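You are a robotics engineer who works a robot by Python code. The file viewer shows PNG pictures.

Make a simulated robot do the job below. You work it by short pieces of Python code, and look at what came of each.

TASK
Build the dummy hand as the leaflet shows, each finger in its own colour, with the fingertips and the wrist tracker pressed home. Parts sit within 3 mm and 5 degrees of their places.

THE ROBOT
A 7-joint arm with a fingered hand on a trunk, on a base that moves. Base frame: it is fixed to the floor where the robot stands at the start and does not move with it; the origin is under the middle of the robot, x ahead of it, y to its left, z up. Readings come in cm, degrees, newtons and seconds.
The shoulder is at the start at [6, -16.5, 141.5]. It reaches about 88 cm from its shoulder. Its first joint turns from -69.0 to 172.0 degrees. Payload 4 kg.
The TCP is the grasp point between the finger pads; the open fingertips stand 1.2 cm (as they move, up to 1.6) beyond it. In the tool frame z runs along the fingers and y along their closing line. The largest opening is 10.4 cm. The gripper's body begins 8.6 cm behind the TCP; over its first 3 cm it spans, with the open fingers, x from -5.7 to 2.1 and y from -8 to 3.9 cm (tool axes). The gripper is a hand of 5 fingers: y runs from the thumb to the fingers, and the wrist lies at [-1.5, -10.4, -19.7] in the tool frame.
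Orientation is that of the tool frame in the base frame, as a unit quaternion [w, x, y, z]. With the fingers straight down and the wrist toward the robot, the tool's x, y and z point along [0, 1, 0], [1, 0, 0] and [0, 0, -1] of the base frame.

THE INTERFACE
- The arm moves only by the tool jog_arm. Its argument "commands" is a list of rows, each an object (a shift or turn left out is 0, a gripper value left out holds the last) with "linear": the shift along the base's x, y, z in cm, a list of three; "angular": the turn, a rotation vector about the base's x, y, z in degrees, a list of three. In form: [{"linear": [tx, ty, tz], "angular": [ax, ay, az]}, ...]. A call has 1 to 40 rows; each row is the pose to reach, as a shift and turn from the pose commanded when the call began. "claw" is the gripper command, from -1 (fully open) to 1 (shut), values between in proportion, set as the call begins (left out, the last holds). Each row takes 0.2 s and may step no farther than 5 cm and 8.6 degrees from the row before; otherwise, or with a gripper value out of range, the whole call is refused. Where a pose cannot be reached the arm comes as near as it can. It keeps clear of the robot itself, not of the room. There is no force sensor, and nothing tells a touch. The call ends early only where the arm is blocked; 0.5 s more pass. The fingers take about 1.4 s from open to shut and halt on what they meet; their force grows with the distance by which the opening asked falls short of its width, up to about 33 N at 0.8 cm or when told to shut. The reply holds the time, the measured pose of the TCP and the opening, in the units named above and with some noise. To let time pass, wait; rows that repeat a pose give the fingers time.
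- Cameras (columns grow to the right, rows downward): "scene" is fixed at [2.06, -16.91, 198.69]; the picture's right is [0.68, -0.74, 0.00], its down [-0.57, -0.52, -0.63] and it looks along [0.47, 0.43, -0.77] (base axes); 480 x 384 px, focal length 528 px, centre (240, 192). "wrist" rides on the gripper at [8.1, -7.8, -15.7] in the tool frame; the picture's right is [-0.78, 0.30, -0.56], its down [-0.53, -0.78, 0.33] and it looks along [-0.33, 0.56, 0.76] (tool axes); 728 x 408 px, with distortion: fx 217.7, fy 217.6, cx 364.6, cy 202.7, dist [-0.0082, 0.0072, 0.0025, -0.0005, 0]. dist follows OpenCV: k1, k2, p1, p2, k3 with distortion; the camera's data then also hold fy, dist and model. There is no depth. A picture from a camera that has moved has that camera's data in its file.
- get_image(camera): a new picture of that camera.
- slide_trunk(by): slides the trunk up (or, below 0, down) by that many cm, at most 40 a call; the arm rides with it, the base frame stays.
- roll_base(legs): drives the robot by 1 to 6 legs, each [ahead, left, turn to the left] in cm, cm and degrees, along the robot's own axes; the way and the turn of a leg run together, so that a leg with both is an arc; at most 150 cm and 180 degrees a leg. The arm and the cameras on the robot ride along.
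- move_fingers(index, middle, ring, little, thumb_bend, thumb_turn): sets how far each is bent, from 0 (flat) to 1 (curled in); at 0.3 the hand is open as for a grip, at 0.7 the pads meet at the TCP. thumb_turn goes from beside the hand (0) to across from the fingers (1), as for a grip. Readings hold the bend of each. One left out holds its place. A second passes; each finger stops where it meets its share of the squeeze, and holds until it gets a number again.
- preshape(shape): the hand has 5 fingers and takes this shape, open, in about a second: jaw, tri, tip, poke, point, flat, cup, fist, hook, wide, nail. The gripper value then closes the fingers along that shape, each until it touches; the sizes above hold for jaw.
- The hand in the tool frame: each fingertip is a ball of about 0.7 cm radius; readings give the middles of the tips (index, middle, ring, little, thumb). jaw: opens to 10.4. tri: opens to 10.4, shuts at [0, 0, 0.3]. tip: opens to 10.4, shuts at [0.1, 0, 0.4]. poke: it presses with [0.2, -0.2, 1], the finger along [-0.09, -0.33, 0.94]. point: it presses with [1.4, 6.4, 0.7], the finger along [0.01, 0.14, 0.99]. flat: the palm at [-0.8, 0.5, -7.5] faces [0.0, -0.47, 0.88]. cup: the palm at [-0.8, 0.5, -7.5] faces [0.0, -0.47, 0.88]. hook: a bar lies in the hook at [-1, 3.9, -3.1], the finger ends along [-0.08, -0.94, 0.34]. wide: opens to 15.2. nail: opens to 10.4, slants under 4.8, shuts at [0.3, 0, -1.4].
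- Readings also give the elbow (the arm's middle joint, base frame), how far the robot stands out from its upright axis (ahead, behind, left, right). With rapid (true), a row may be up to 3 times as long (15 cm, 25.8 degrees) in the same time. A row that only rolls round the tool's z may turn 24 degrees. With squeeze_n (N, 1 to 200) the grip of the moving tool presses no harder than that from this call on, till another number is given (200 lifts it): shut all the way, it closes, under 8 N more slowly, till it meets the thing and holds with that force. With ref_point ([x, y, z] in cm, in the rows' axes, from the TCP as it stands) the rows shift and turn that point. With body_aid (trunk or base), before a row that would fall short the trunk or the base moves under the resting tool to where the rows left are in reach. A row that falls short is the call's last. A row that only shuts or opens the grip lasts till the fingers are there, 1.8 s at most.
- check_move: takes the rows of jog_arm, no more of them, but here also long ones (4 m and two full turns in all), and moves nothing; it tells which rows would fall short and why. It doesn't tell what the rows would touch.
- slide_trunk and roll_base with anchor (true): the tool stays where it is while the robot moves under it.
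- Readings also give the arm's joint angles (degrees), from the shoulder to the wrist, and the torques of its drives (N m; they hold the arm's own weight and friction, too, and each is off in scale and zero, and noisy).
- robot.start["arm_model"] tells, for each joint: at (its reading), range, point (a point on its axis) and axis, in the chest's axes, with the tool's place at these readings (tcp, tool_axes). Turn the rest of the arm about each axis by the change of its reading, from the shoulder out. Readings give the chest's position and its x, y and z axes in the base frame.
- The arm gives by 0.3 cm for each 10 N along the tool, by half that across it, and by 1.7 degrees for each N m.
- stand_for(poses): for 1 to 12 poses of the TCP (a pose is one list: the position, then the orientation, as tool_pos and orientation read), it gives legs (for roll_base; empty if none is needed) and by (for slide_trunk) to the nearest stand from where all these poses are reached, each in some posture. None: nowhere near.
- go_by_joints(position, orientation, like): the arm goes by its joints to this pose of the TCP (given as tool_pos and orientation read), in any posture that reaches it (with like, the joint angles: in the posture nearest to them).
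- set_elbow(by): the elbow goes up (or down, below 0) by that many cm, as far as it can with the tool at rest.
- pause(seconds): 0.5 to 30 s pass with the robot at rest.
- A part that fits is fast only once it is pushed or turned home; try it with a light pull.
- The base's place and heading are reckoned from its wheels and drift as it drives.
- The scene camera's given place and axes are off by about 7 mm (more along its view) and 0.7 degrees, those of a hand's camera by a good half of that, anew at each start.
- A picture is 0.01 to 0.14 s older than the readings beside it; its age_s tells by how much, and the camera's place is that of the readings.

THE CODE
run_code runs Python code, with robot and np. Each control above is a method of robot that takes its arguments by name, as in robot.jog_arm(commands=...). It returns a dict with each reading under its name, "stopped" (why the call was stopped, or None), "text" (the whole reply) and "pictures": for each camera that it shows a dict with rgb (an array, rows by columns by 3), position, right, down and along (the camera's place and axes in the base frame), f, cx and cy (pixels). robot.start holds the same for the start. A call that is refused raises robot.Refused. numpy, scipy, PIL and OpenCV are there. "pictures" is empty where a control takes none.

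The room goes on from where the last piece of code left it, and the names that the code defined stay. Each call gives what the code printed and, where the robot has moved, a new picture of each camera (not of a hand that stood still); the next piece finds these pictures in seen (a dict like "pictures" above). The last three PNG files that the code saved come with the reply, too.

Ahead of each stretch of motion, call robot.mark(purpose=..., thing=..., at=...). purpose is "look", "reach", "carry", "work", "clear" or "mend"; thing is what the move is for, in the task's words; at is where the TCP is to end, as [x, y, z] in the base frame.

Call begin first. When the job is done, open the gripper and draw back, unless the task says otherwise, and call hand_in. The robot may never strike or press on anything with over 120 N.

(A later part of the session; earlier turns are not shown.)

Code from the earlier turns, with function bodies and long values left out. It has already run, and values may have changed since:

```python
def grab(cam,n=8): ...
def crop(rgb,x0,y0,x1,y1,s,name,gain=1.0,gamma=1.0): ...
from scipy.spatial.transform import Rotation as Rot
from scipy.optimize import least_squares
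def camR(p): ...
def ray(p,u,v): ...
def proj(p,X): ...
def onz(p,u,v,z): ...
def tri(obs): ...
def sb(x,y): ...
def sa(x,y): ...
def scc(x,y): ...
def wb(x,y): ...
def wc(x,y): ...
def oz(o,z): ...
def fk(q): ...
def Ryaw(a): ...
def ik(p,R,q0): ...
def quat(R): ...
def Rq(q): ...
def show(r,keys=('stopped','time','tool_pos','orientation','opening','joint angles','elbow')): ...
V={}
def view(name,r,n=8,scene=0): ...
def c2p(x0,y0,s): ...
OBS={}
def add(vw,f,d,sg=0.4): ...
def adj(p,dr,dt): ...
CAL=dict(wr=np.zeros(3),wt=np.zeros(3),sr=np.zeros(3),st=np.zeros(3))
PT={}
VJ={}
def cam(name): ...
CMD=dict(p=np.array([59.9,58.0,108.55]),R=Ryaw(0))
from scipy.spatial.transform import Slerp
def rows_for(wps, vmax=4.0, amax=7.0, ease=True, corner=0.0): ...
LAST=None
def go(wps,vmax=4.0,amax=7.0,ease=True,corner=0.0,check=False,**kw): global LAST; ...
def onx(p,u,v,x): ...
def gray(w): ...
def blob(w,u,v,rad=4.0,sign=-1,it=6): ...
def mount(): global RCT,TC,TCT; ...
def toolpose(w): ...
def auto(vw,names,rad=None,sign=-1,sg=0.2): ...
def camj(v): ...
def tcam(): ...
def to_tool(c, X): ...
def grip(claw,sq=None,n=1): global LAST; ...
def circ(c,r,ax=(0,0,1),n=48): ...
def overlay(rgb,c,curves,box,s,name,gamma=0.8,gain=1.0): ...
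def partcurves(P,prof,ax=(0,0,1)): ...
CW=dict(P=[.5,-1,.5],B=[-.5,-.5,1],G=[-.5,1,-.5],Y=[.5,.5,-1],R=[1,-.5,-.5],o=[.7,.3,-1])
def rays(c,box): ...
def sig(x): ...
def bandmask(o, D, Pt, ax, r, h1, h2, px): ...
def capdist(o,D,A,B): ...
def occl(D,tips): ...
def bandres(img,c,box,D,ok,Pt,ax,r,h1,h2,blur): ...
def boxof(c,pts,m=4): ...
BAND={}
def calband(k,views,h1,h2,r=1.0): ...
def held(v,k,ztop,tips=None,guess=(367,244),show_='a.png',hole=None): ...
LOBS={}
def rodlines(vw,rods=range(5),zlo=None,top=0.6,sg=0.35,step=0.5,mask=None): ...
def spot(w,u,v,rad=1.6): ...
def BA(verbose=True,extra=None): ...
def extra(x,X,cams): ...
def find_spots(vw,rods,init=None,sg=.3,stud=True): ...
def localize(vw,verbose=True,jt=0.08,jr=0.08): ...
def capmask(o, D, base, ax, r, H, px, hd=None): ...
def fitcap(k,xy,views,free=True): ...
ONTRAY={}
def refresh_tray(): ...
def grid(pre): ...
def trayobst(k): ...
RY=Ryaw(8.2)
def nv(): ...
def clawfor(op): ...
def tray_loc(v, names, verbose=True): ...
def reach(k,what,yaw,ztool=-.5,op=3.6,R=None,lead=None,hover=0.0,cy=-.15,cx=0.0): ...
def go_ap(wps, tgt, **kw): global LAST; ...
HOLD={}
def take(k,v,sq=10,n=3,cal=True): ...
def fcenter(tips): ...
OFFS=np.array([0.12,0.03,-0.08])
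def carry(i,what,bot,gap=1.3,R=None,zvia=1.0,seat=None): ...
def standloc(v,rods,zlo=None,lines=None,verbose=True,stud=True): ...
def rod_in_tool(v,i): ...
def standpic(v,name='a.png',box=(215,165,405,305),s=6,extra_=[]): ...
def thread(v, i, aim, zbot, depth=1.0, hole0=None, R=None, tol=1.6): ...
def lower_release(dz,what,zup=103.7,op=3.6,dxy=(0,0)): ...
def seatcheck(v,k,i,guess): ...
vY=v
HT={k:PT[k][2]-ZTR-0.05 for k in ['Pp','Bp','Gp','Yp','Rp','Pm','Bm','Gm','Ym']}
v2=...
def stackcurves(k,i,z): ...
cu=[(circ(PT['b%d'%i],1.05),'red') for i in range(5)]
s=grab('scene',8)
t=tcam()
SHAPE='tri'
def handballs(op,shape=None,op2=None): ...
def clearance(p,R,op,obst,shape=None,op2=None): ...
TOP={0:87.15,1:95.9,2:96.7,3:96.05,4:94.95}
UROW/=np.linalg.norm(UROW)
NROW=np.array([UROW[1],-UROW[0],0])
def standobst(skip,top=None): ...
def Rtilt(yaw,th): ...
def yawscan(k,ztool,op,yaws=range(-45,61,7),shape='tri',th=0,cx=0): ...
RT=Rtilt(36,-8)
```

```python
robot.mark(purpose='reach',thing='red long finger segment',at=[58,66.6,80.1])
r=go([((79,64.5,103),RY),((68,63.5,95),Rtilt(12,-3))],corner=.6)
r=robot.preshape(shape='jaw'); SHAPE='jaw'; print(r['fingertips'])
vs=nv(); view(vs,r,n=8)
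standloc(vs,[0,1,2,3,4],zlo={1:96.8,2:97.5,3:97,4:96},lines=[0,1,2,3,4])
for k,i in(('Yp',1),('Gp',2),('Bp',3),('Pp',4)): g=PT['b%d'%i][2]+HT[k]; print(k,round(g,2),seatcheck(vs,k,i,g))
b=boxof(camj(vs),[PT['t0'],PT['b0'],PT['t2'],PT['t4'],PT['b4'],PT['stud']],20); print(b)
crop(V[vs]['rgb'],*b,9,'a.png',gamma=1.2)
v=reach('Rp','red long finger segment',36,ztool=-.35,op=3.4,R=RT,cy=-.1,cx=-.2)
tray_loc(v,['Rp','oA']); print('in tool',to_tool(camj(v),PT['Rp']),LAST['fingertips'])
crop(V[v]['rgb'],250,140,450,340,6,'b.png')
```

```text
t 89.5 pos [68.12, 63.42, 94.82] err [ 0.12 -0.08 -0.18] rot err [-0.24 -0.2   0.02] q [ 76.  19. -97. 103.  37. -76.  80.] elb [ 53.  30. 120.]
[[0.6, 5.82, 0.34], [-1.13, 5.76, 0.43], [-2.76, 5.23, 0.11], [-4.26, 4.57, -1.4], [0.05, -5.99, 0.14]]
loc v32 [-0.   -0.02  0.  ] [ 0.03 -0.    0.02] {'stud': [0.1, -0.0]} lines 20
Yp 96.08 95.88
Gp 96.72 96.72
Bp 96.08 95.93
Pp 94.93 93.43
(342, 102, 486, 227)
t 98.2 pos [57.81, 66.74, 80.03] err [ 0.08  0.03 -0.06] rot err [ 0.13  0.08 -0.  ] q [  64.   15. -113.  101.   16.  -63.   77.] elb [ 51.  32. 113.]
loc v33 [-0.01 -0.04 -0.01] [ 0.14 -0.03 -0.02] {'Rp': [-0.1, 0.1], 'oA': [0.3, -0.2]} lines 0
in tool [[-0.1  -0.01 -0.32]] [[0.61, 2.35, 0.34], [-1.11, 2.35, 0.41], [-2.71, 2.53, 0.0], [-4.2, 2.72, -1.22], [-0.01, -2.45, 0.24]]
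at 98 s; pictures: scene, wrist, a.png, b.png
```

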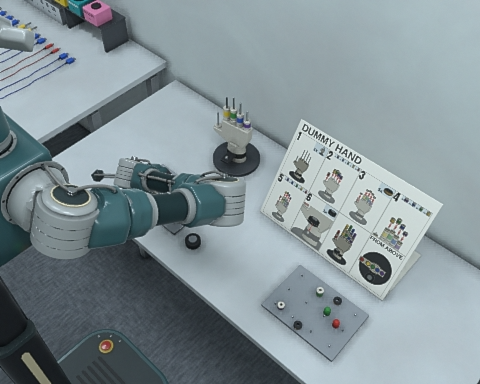

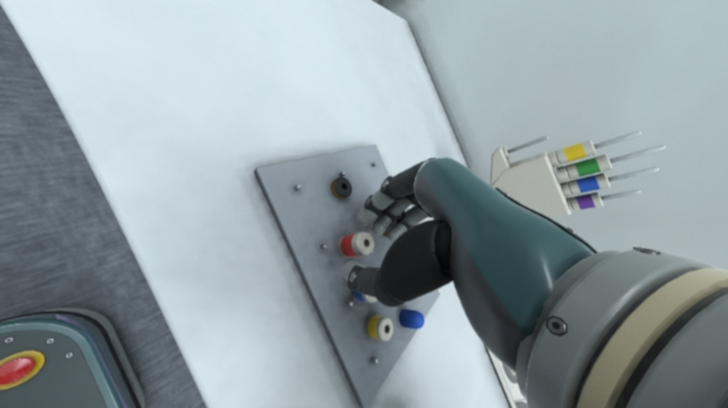

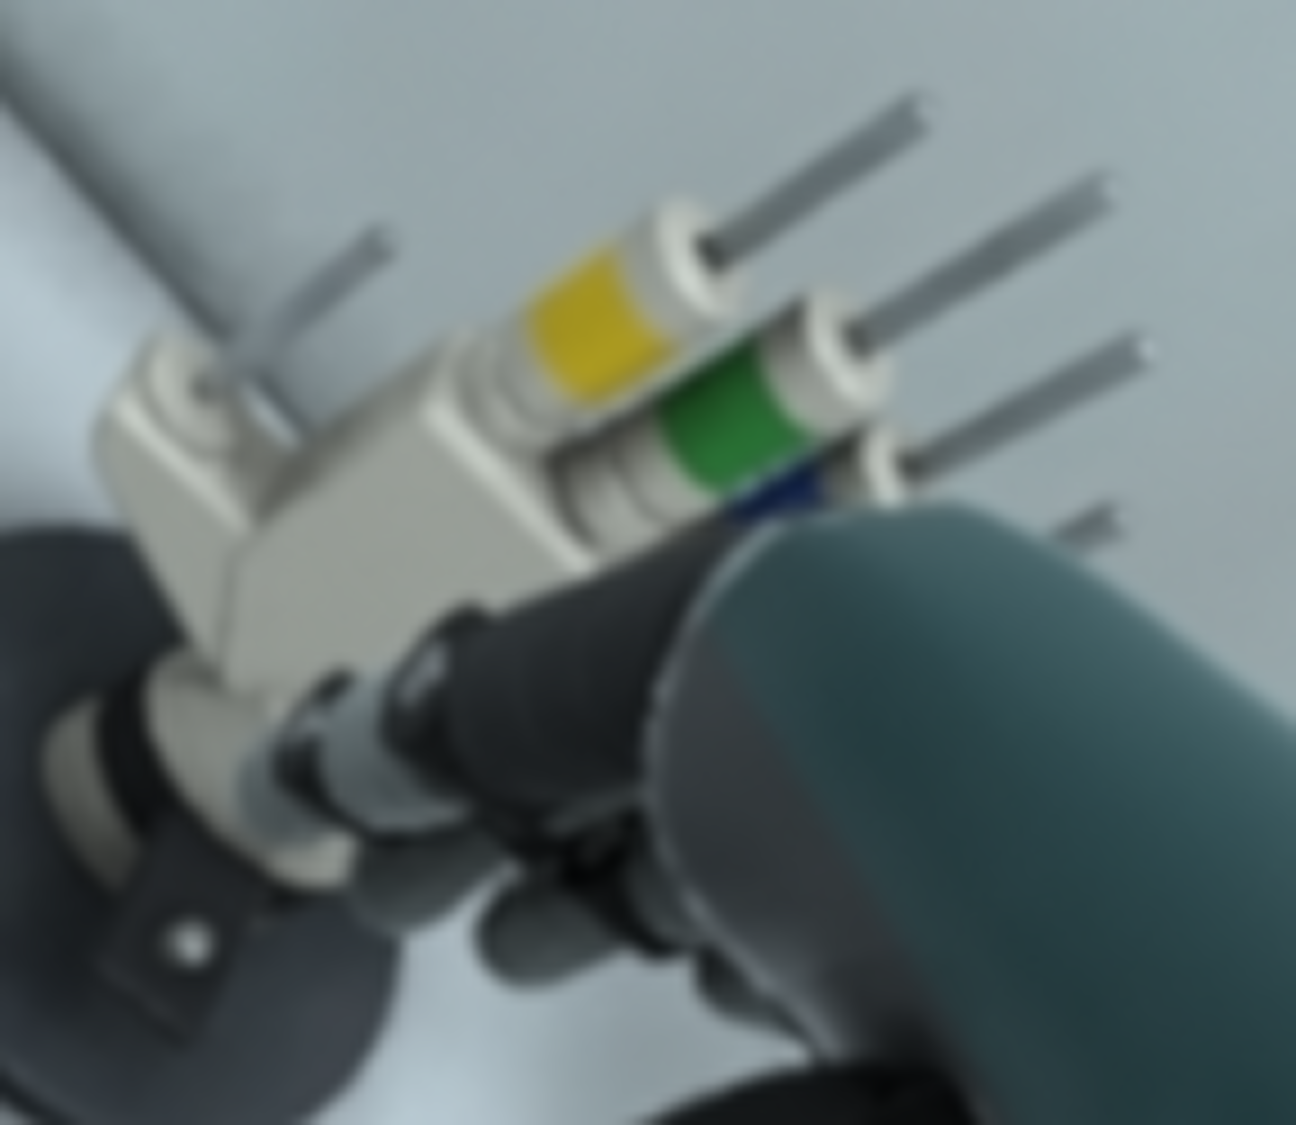

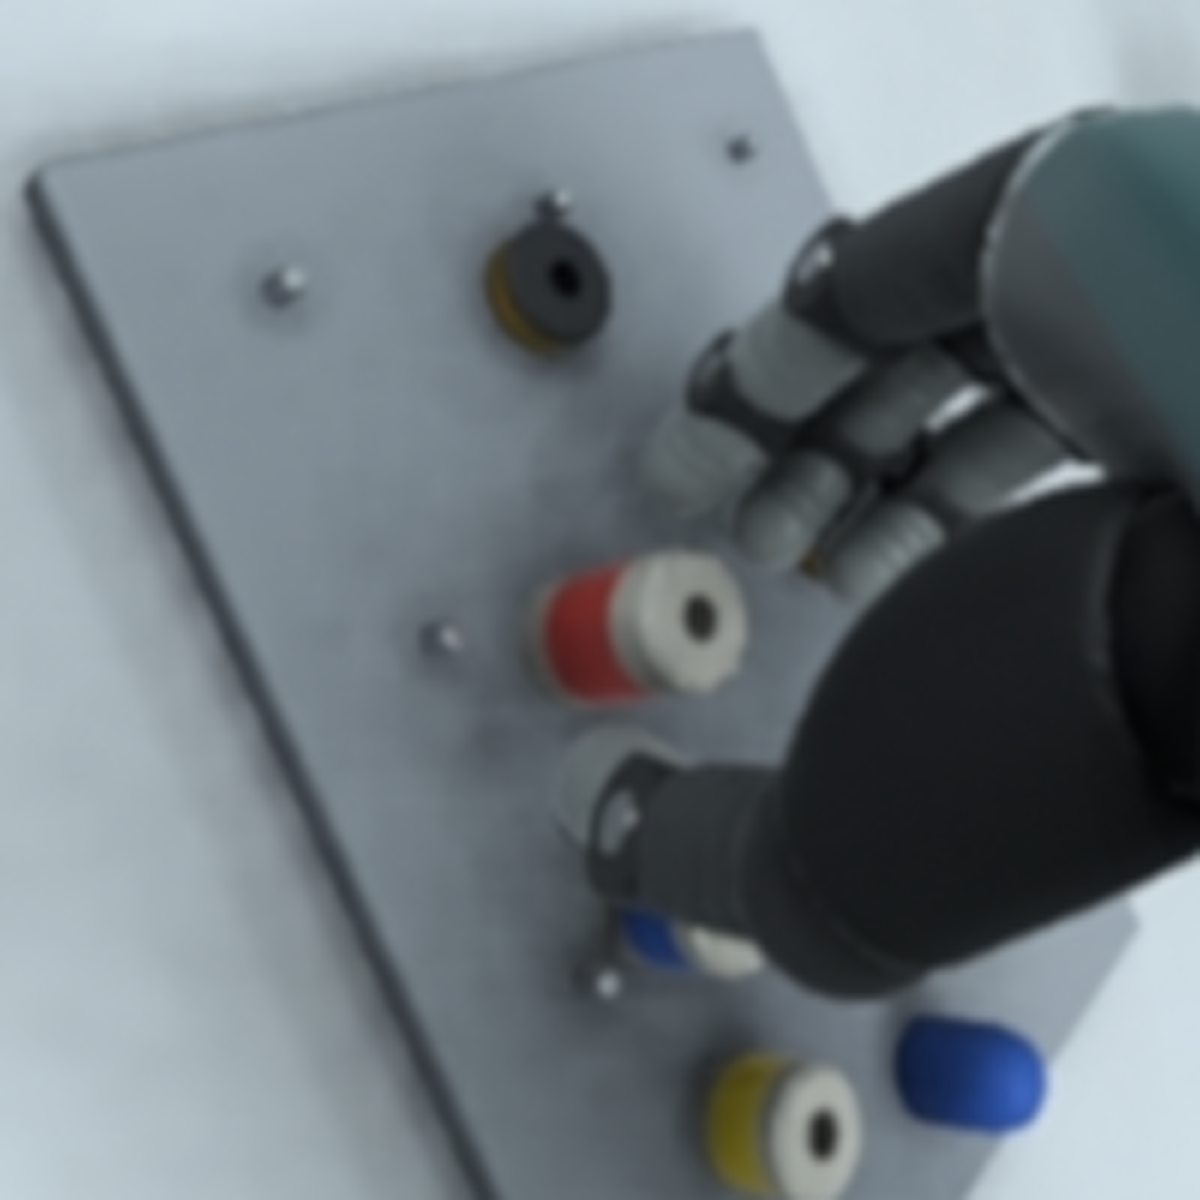

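```python
vR=v
tray_loc(v,['Ym']); rodlines(v,rods=[0,1,2,3,4],zlo={0:88,1:96.8,2:97.5,3:97,4:96},step=.6); localize(v)
f=c2p(250,140,6); add(v,f,dict(d00=(290,281),d01=(447,637),d02=(603,984),d20=(742,148),cL2=(757,30),cL0=(38,178)),.6)
tray_loc(vY,['oE'])
for k in ['v16','v22','v28','v25','v31','v32']:
    if k in OBS: OBS.pop(k); 
sd=BA(extra=extra,verbose=False); refresh_tray(); ZTR=np.mean([PT[k][2] for k in PT if k[0]=='c']); print(np.degrees(CAL['wr']),CAL['wt'],ZTR,VJ[v])
HT={k:PT[k][2]-ZTR-0.05 for k in ['Pp','Bp','Gp','Yp','Rp','Pm','Bm','Gm','Ym']}; print({k:round(float(x),2) for k,x in HT.items()})
for i in range(5): print(PT['t%d'%i],PT['b%d'%i][2])
for k,i in(('Yp',1),('Gp',2),('Bp',3),('Pp',4)): g=PT['b%d'%i][2]+HT[k]; print(k,round(g,2),seatcheck(v,k,i,g))
overlay(V[v]['rgb'],camj(v),[(np.array([PT['t%d'%i]]),'red') for i in range(5)]+[(np.array([PT['b%d'%i]]),'red') for i in range(5)],(485,115,680,235),7,'a.png',gamma=1.6)
print('in tool',to_tool(camj(v),PT['Rp']))
```

```text
loc v33 [-0.01 -0.04 -0.07] [ 0.12 -0.02 -0.01] {'Rp': [0.2, 0.1], 'oA': [0.4, -0.2], 'Ym': [-0.5, 0.1]} lines 0
loc v33 [-0.04 -0.03 -0.09] [ 0.12 -0.01 -0.01] {'Rp': [0.2, 0.1], 'oA': [0.4, -0.2], 'Ym': [-0.5, 0.1]} lines 16
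loc v26 [ 0.    0.   -0.01] [-0.05  0.05  0.01] {'Yp': [0.4, 0.3], 'Gm': [-0.1, 0.2], 'Pm': [0.1, 0.1], 'oE': [-0.4, -0.6]} lines 0
[-0.21 -0.31  0.04] [-0.11  0.15  0.42] 76.8634267148766 [-0.   -0.   -0.    0.06 -0.03 -0.03]
{'Pp': 3.17, 'Bp': 3.86, 'Gp': 4.16, 'Yp': 3.76, 'Rp': 3.34, 'Pm': 1.74, 'Bm': 2.28, 'Gm': 2.54, 'Ym': 2.09}
[85.89 68.19 92.01] 87.16191889616965
[86.35 64.94 99.48] 92.28087709268898
[ 86.68  62.58 100.67] 92.53973423546499
[87.05 60.21 99.79] 92.19972272606539
[87.37 57.86 97.96] 91.74572499973
Yp 96.04 95.84
Gp 96.7 96.6
Bp 96.06 95.81
Pp 94.92 94.67
in tool [[-0.16  0.05 -0.23]]
at 98 s; pictures: a.png
```

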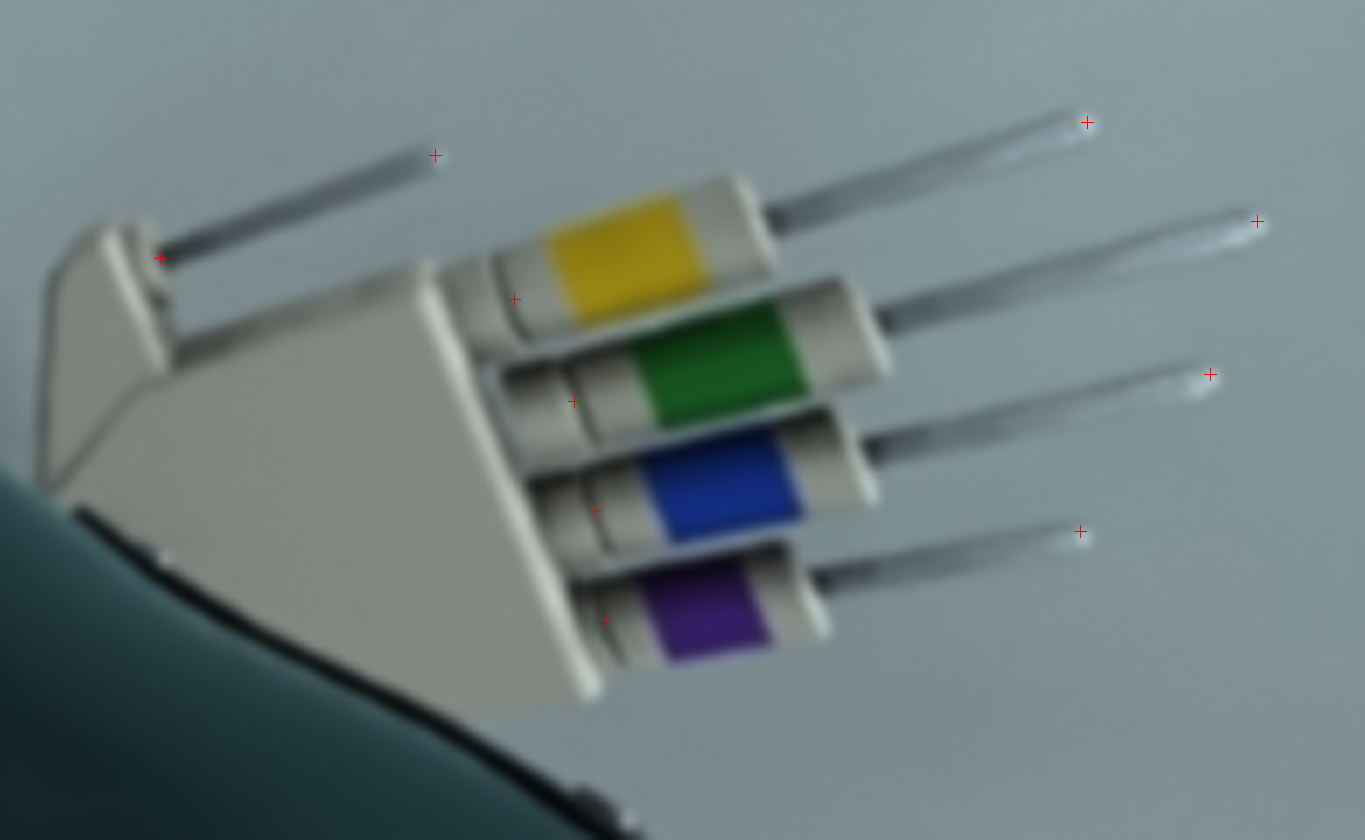

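```python
def held2(v,k,pre,ax0,guess=(366,242),show_='b.png'):
    w=V[v]; t=tcam(); tips=w['read']['fingertips']; uv=blob(w,*guess,5); o,d=ray(t,*uv); Pt=o+d*((pre-o)@ax0)/(d@ax0)
    HOLD['px']=np.array(uv)
    if k[0]=='o':
        print(v,'hole px',np.round(uv,2),'top',Pt); return Pt,ax0,Pt+ax0*0.95
    r,h1,h2,bl=BAND[k]
    box=boxof(t,np.r_[circ(Pt+ax0*h1,r),circ(Pt+ax0*h2,r)],5); D=rays(t,box); ok=~occl(D,tips)
    img=(w['rgb']@np.array(CW[k[0]]))[box[1]:box[3],box[0]:box[2]]
    axf=lambda x:(ax0+[x[0],x[1],0])/np.linalg.norm(ax0+[x[0],x[1],0])
    s=least_squares(lambda x:bandres(img,t,box,D,ok,Pt,axf(x),r,h1,h2,bl)[0],[0,0],loss='soft_l1',f_scale=4,x_scale=.01)
    ax=axf(s.x); H=HT[k]; bot=Pt+ax*H
    print(v,'hole px',np.round(uv,2),'top',Pt,'tilt deg',np.degrees(s.x),'bottom',bot,'upright',Pt+ax0*H,'rms %.1f'%np.sqrt(np.mean(s.fun**2)))
    if show_: overlay(w['rgb'],t,[(circ(Pt+ax*h,rr,ax),col) for h,rr,col in[(0,.3,'red'),(.2,r,'red'),(h1,r,'yellow'),(h2,r,'yellow'),(H,r,'red')]],(325,212,400,275),13,show_)
    return Pt,ax,bot
AXT=RT.T@[0,0,-1.]
pre=to_tool(camj(v),PT['Rp'])[0]; calband('Rp',[v],.9,2.3,1.0)
dz=.27; go([(CMD['p']+[0,0,-dz],None)]); pre=pre-AXT*dz
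r=grip(1,10,3); del ONTRAY['Rp']; v2=nv(); view(v2,r,n=6); print(r['fingertips'])
top,ax,bot=held2(v2,'Rp',pre,AXT,guess=(368,242),show_=None)
go([((58,66.6,86),None),((79,69,99),None),((85.9,68.2,97),None),((85.9,68.2,92),None)],check=True)
def carry(i,what,bot,gap=1.3,R=None,zvia=1.0,seat=None,app=(-1.5,0),via=None):
    R=RY if R is None else R
    tip=PT['t%d'%i]+[0,0,.1]; tgt=tip+[0,0,gap]-R@np.array(bot)-OFFS
    robot.mark(purpose='carry',thing=what,at=[round(tgt[0],1),round(tgt[1],1),round(seat or tgt[2]-4,1)])
    p0=CMD['p'].copy(); via=np.array([79.5,tgt[1]+np.clip((p0[1]-tgt[1])*.15,-6,6)-1,tgt[2]+zvia-.5]) if via is None else np.array(via)
    Rv=Slerp([0,1],Rot.from_matrix([CMD['R'],R]))(.9).as_matrix()
    wps=[(p0+[0,0,5.5],None),(via,Rv),(tgt+[app[0],app[1],zvia*.5],R),(tgt,R)]
    ob=standobst(i); print('path clearance',min(clearance(wps[a][0]*(1-s)+wps[a+1][0]*s,R,1.3,ob,None,0) for a in(1,2) for s in np.linspace(0,1,6)))
    r=go(wps,corner=.5)
    v=nv(); view(v,r,n=8); print('tips',r['fingertips']); return v
v=carry(0,'red long segment onto the thumb rod',(bot+top+AXT*HT['Rp'])/2,gap=2.0,R=RT,seat=92.2,app=(-1.2,1.0),via=(79,72,98))
top,ax,bot=held2(v,'Rp',pre,AXT,guess=(368,242)); standloc(v,[0],lines=[0]); print('rod',rod_in_tool(v,0)); standpic(v,box=(255,170,435,340),s=7)
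```

```text
Rp ['v33'] [0.97 0.9  2.48 1.44] rms 3.063253127167316
t 98.8 pos [57.84, 66.8, 79.6] err [ 0.11  0.09 -0.22] rot err [ 0.13  0.08 -0.  ] q [  63.   14. -113.  100.   16.  -63.   77.] elb [ 51.  32. 112.]
t 100.7 None open 1.11 tips [[0.62, 1.06, 0.44], [-1.09, 1.18, 0.41], [0.05, -1.43, 0.34]] [57.87, 66.79, 79.61]
[[0.62, 1.06, 0.44], [-1.09, 1.18, 0.41], [-2.65, 0.6, 0.0], [-4.32, 0.8, -1.2], [0.05, -1.43, 0.34]]
v34 hole px [369.66 243.94] top [-0.38 -0.03 -0.48] tilt deg [-0.47 -1.22] bottom [ 0.06 -0.1   2.83] upright [ 0.08 -0.03  2.83] rms 3.1
every row is in reach
fingertips at the last pose, as now bent (base frame): [[86.6, 69.3, 91.5], [87.6, 68.0, 91.7], [88.1, 66.4, 92.3], [89.1, 65.4, 93.7], [84.8, 67.3, 91.7]]
path clearance (1.13, 'rod1', [-4.2, 0.9, -1.2])
t 103.6 pos [85.81, 68.42, 96.97] err [ 0.18 -0.04 -0.03] rot err [0.07 0.24 0.09] q [ 82.   2. -97.  53.  65. -47.  24.] elb [ 55.  40. 123.]
tips [[0.62, 1.06, 0.44], [-1.09, 1.09, 0.4], [-2.73, 0.56, -0.04], [-4.31, 0.73, -1.19], [0.02, -1.57, 0.37]]
v35 hole px [369.25 244.89] top [-0.37 -0.12 -0.48] tilt deg [-1.84 -0.42] bottom [-0.01 -0.15  2.84] upright [ 0.09 -0.12  2.83] rms 5.3
loc v35 [-0.02  0.01  0.02] [-0.17  0.04  0.06] {'h0': [-1.4, -0.5], 'stud': [2.2, -0.6]} lines 2
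rod [0.18 0.12 4.66]
at 104 s; pictures: scene, wrist, b.png, a.png
```

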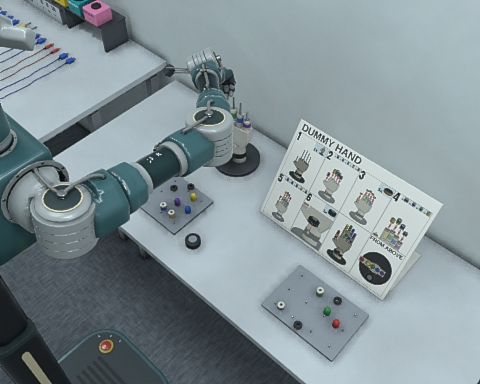

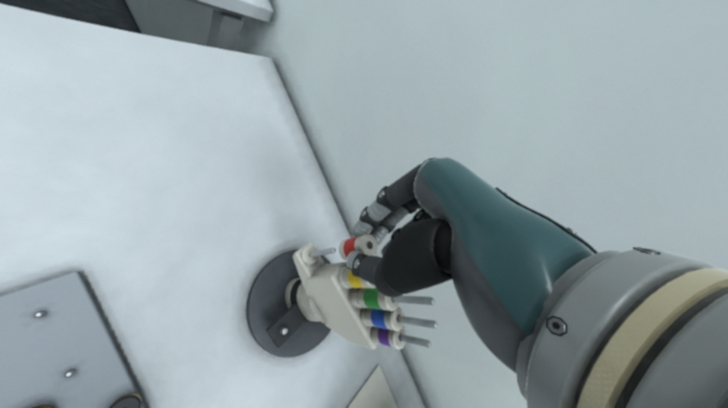

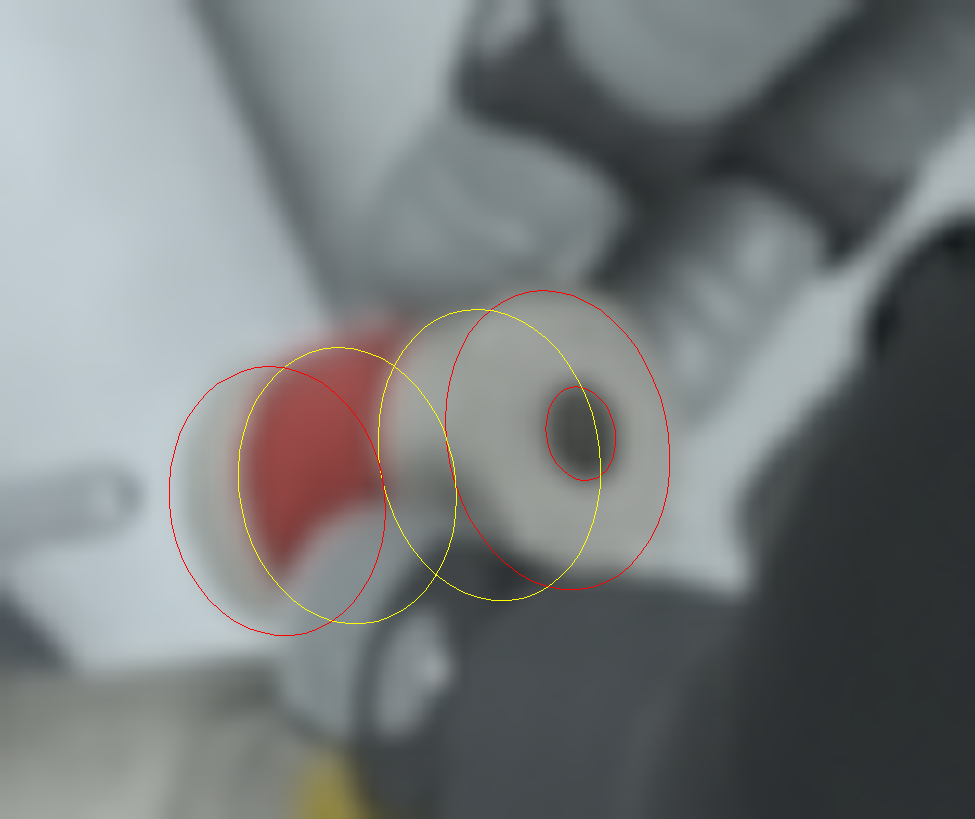

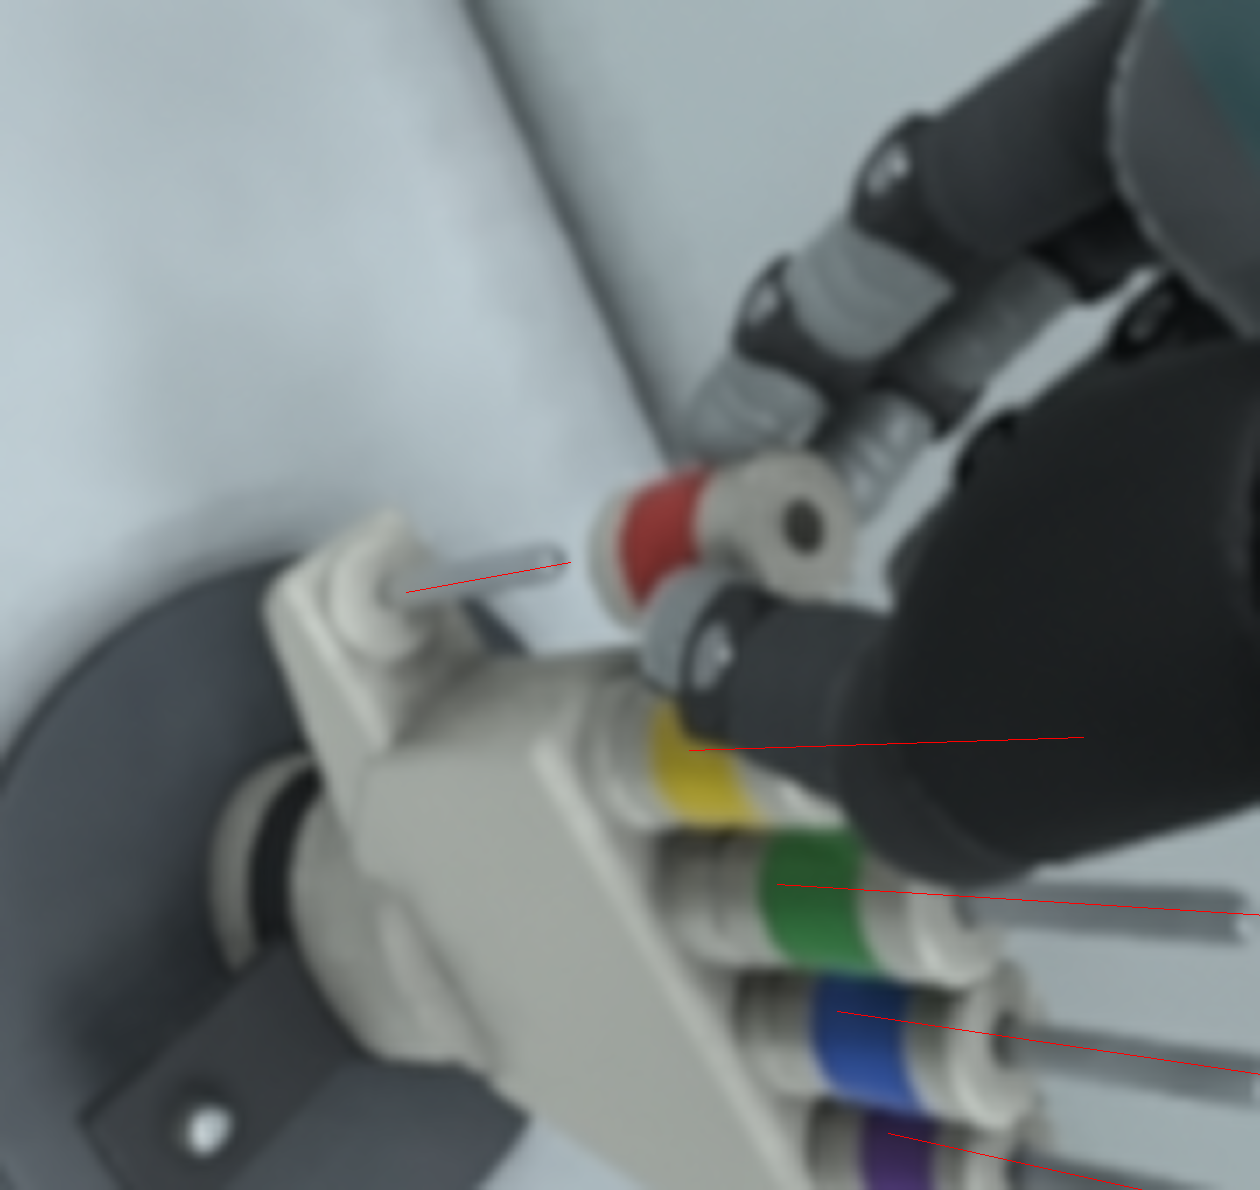

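```python
w=V[v]; f=c2p(255,170,7)
u,vv_,a=spot(w,*f(547,562),1.0); print(u,vv_,a,f(547,562))
OBS[v]={'h0':(u,vv_,.3),'stud':(*blob(w,*f(208,1130),5,1),.5)}; LOBS.pop(v,None); localize(v)
rodlines(v,rods=[0,2,3,4],zlo={0:88.5,2:98,3:97,4:96},step=.35); localize(v)
print('rod',rod_in_tool(v,0),'raw',to_tool(cam(v),PT['t0']+[0,0,.1]))
standpic(v,box=(275,225,450,360),s=7,extra_=[(np.array([PT['h%d'%i]]),'yellow') for i in range(5)])
```

```text
332.4142857142857 250.10714285714286 3.8109791 (332.7142857142857, 249.85714285714286)
loc v35 [-0.01 -0.04 -0.01] [0.12 0.01 0.03] {'h0': [0.2, 0.1], 'stud': [-0.2, -0.4]} lines 0
loc v35 [-0.03 -0.02  0.02] [0.13 0.03 0.08] {'h0': [0.1, 0.1], 'stud': [-0.4, -0.3]} lines 16
rod [0.42 0.   4.82] raw [[0.28 0.08 4.81]]
at 104 s; pictures: a.png
```

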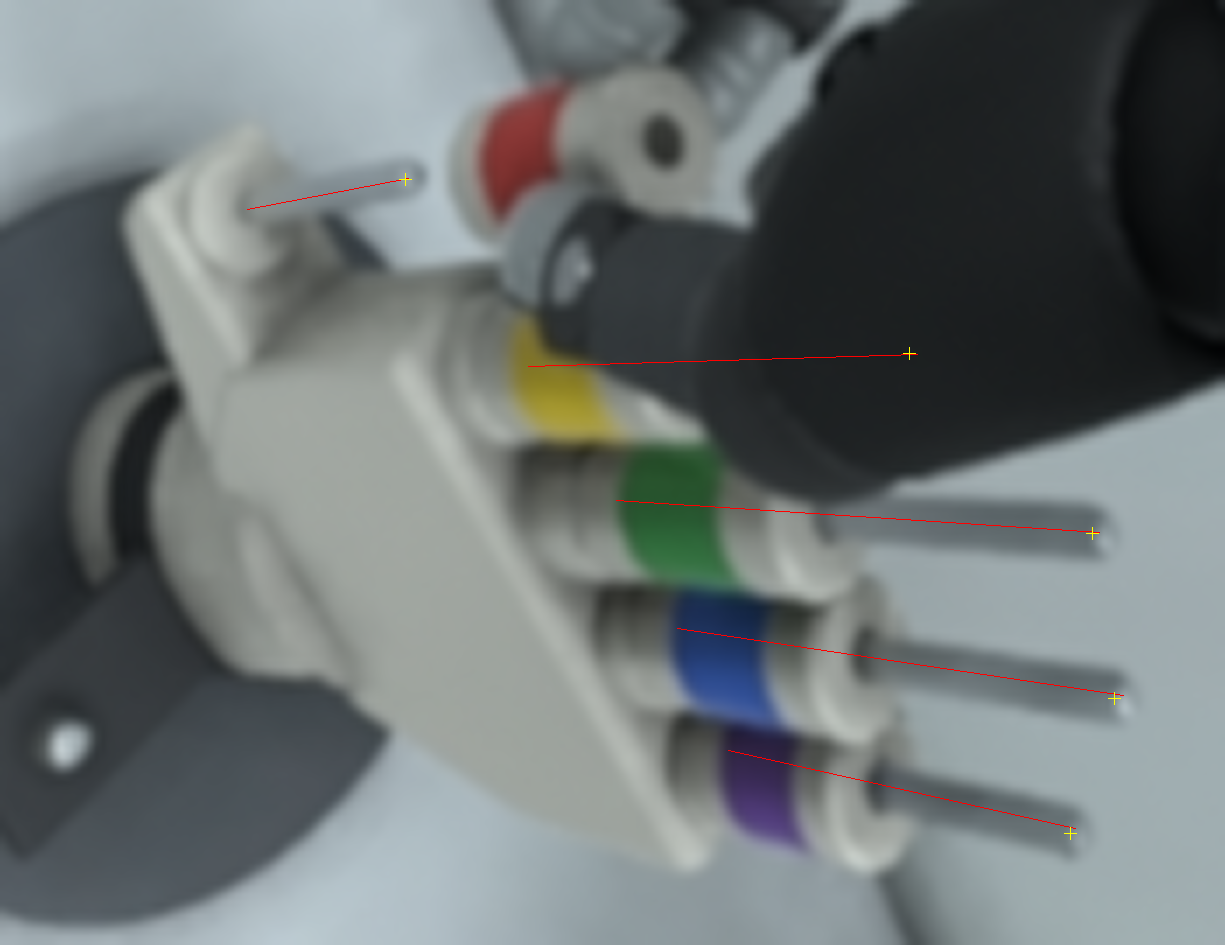

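```python
aim=(bot*0.6+0.4*(top+AXT*HT['Rp']))
h0=HOLD['px'].copy()
vv,ok=thread(v,0,aim,aim[2],hole0=h0)
print(LAST['fingertips'])
crop(V[vv]['rgb'],270,180,470,380,5,'a.png')
print([clearance(np.array([*CMD['p'][:2],z])+OFFS,RT,op,standobst(0),'jaw',o2) for z in(93,92.4) for op,o2 in((1.1,-.4),(3.0,3.0))])
if ok:
    v1,v2=lower_release(CMD['p'][2]-92.5,'red long segment',op=3.0,zup=97.5)
    print(V[v1]['read']['fingertips'],V[v1]['read']['joint torques'])
    crop(V[v1]['rgb'],270,180,520,400,5,'b.png'); crop(V[v2]['rgb'],255,195,445,365,6,'c.png')
```

```text
corr [ 0.05  0.17 -2.02]
t 105.4 pos [85.8, 68.76, 93.84] err [ 0.12  0.12 -0.15] rot err [ 0.08 -0.03 -0.15] q [ 78.   0. -97.  49.  64. -44.  23.] elb [ 55.  41. 121.]
hole shift [0.11 0.06]
tips [[0.58, 1.06, 0.42], [-1.09, 1.09, 0.4], [0.02, -1.57, 0.37]] [31.28, 0.0, 6.19, -0.29, -0.09, 0.48, 0.04]
[[0.58, 1.06, 0.42], [-1.09, 1.09, 0.4], [-2.73, 0.56, -0.04], [-4.31, 0.73, -1.19], [0.02, -1.57, 0.37]]
[(0.61, 'stack1', [-2.7, 0.6, 0.0]), (0.88, 'palm18_-1.1', [0.0, -2.3, 0.3]), (0.47, 'palm18_1.1', [-2.7, 0.6, 0.0]), (0.61, 'palm18_-1.1', [0.0, -2.3, 0.3])]
t 106.2 pos [85.86, 68.62, 92.39] err [ 0.18 -0.02 -0.11] rot err [ 0.08 -0.03 -0.15] q [ 77.  -0. -97.  47.  63. -43.  22.] elb [ 55.  41. 120.]
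tips [[0.58, 1.06, 0.42], [-1.08, 1.23, 0.43], [-0.09, -1.61, 0.29]]
t 107.7 None open 2.79 tips [[0.68, 2.16, 0.42], [-1.03, 2.17, 0.39], [0.0, -2.42, 0.37]] [85.84, 68.62, 92.42]
t 109.0 pos [85.74, 68.72, 97.57] err [0.06 0.08 0.07] rot err [ 0.08 -0.03 -0.15] q [ 83.   2. -97.  53.  66. -47.  24.] elb [ 55.  40. 123.]
[[0.58, 1.06, 0.42], [-1.08, 1.23, 0.43], [-2.73, 0.56, -0.04], [-4.31, 0.73, -1.19], [-0.09, -1.61, 0.29]] [30.35, -0.41, 5.65, -0.14, -0.2, 0.49, 0.08]
at 109 s; pictures: scene, wrist, a.png, b.png, c.png
```

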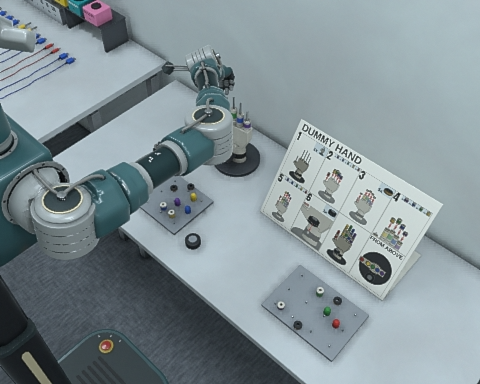

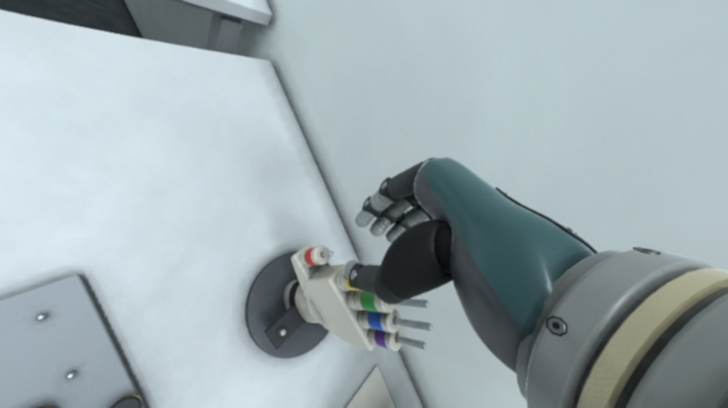

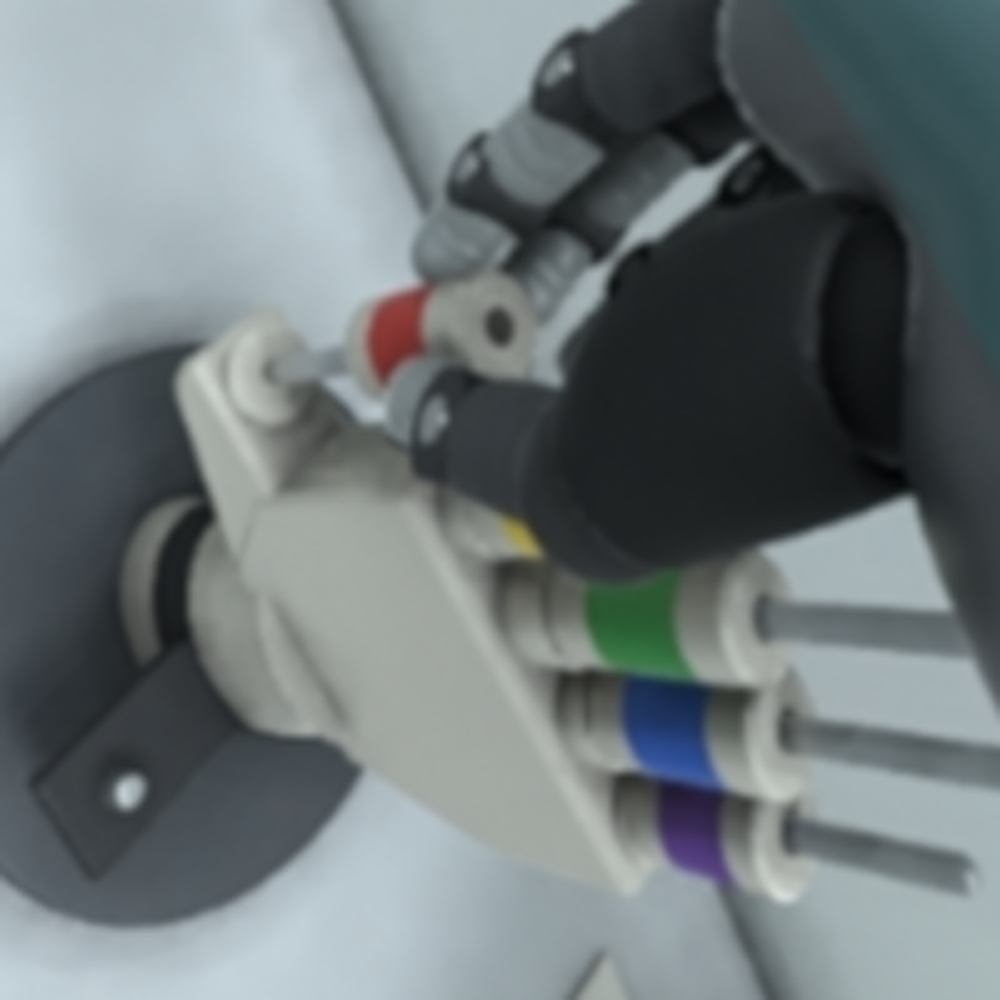

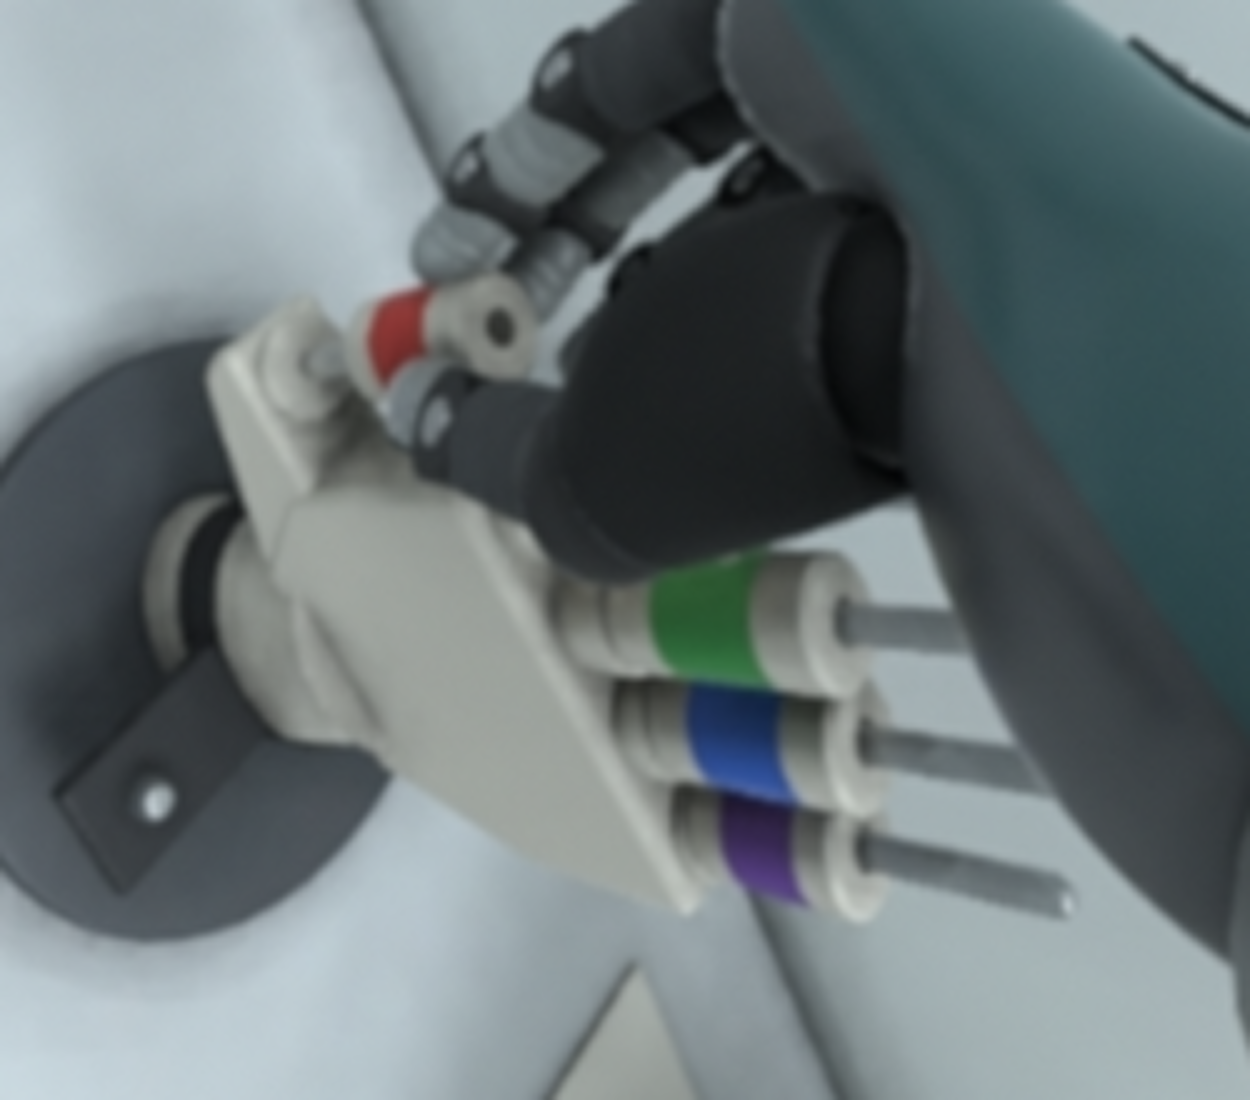

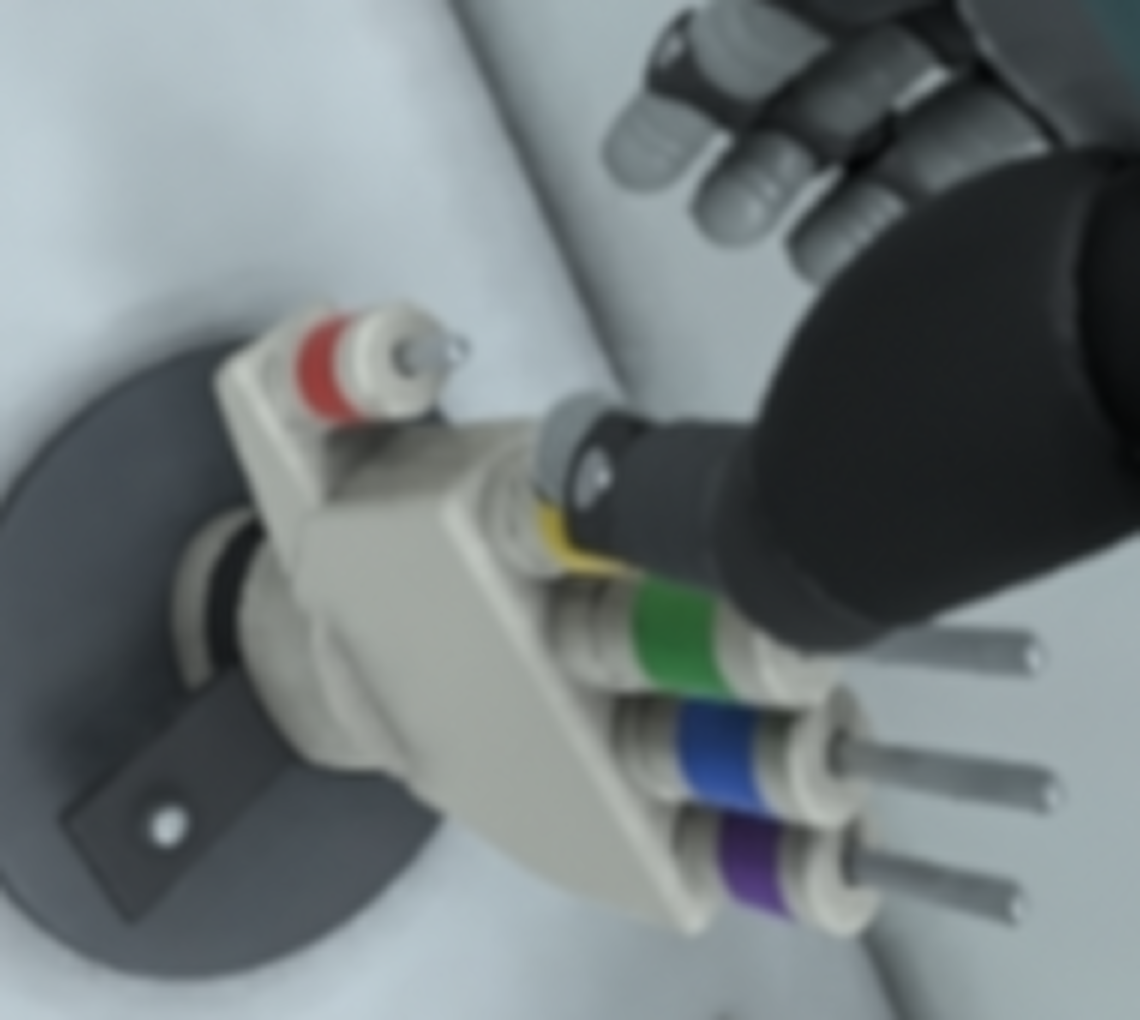

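```python
PINS={**grid('d'),**grid('e')}; refresh_tray()
TOP.update({0:90.35,1:95.85,2:96.6,3:95.85,4:94.7})
def trayobst(k):
    o={n:v for n,v in ONTRAY.items() if n!=k}; o.update({n:(v[0],v[1],.2,ZTR+.58) for n,v in PINS.items()}); return o
def yawscan(k,ztcp,op,yaws=range(-50,61,10),shape='tri',th=0,cx=0,opc=1.3):
    x,y,r,zt=ONTRAY[k]; out=[]
    for a in yaws:
        R=Rtilt(a,th); p=np.array([x,y,ztcp])-R@[cx,-.1,0]
        c=min(clearance(p,R,o_,trayobst(k),shape,o2) for o_,o2 in((op,op),((op+opc)/2,op/2),(opc,-.3))); out.append((a,c[0],c[1]))
    print(k,shape,out)
for k in ['oA','oB','oC']: yawscan(k,ZTR+1.17,3.3,shape='jaw',cx=-.2,opc=1.5)
for k in ['oA','oB','oC','oD','oE']: print(PT[k]); yawscan(k,ZTR+1.17,3.3,opc=1.5)
R=Ryaw(36)
print([clearance(np.array([*PT['t0'][:2],z])-R@[-.2,-.1,0],R,op,standobst(0),'jaw',o2) for z in(92.6,92.3,92) for op,o2 in((1.4,-.4),(3.0,3.0))])
cu=partcurves(PT['oA'],[(0,.3,'red'),(.15,1.1,'red'),(PT['oA'][2]-ZTR,1.1,'yellow')])
overlay(V[vR]['rgb'],camj(vR),cu,(322,168,362,208),25,'a.png',gamma=.6)
```

```text
oA jaw [(-50, 0.68, 'd11'), (-40, 0.27, 'd11'), (-30, 0.1, 'd11'), (-20, 0.32, 'd11'), (-10, 0.19, 'd10'), (0, -0.09, 'd10'), (10, -0.35, 'd10'), (20, -0.53, 'd10'), (30, -0.53, 'd10'), (40, -0.45, 'd10'), (50, -0.2, 'd10'), (60, -0.14, 'd10')]
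oB jaw [(-50, 0.07, 'Pt'), (-40, 0.3, 'oC'), (-30, 0.12, 'oC'), (-20, 0.1, 'oC'), (-10, -0.13, 'oC'), (0, -0.36, 'oC'), (10, -0.31, 'oC'), (20, -0.35, 'd21'), (30, -0.31, 'd21'), (40, 0.0, 'd21'), (50, -0.14, 'd21'), (60, -0.4, 'd21')]
oC jaw [(-50, -0.72, 'Yt'), (-40, -0.72, 'Yt'), (-30, -0.25, 'Yt'), (-20, 0.01, 'd22'), (-10, -0.22, 'd22'), (0, -0.43, 'd22'), (10, -0.56, 'd22'), (20, -0.56, 'd22'), (30, -0.55, 'd22'), (40, -0.4, 'd22'), (50, -0.18, 'd22'), (60, -0.3, 'Yt')]
[60.16 71.98 77.92]
oA tri [(-50, 0.69, 'd11'), (-40, 0.95, 'd10'), (-30, 0.69, 'd10'), (-20, 0.42, 'd10'), (-10, 0.14, 'd10'), (0, -0.14, 'd10'), (10, -0.4, 'd10'), (20, -0.53, 'd10'), (30, -0.53, 'd10'), (40, -0.39, 'd10'), (50, -0.12, 'd10'), (60, -0.16, 'd10')]
[64.48 65.85 77.97]
oB tri [(-50, 0.11, 'oC'), (-40, 0.33, 'oC'), (-30, 0.12, 'oC'), (-20, 0.11, 'oC'), (-10, 0.32, 'oC'), (0, 0.28, 'd21'), (10, -0.13, 'd21'), (20, -0.39, 'd21'), (30, -0.29, 'd21'), (40, 0.06, 'd21'), (50, -0.15, 'd21'), (60, -0.4, 'd21')]
[68.34 62.61 77.98]
oC tri [(-50, 0.52, 'd22'), (-40, 0.29, 'd22'), (-30, 0.06, 'd22'), (-20, -0.17, 'd22'), (-10, -0.39, 'd22'), (0, -0.54, 'd22'), (10, -0.56, 'd22'), (20, -0.56, 'd22'), (30, -0.44, 'd22'), (40, -0.24, 'd22'), (50, -0.19, 'Yt'), (60, -0.29, 'Yt')]
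[68.07  8.22 77.95]
oD tri [(-50, 0.23, 'Gm'), (-40, 0.46, 'e22'), (-30, 0.47, 'e22'), (-20, 0.12, 'Gt'), (-10, -0.32, 'Gt'), (0, -0.54, 'Gt'), (10, -0.43, 'Gt'), (20, -0.05, 'Gt'), (30, 0.46, 'Gt'), (40, 0.52, 'e22'), (50, 0.52, 'e22'), (60, 0.52, 'e22')]
[55.98 11.3  77.97]
oE tri [(-50, -0.09, 'e02'), (-40, 0.15, 'e02'), (-30, 0.52, 'e02'), (-20, 0.93, 'e02'), (-10, 0.99, 'e01'), (0, 0.68, 'e01'), (10, 0.38, 'e01'), (20, 0.11, 'e01'), (30, -0.2, 'e01'), (40, -0.45, 'e01'), (50, -0.53, 'e01'), (60, -0.35, 'e01')]
[(0.33, 'palm18_1.1', [-2.7, 0.6, 0.0]), (0.55, 'palm18_-1.1', [0.0, -2.3, 0.3]), (0.04, 'palm18_1.1', [-2.7, 0.6, 0.0]), (0.42, 'palm18_-1.1', [0.0, -2.3, 0.3]), (-0.22, 'palm18_1.1', [-2.7, 0.6, 0.0]), (0.36, 'palm18_-1.1', [0.0, -2.3, 0.3])]
at 109 s; pictures: a.png
```

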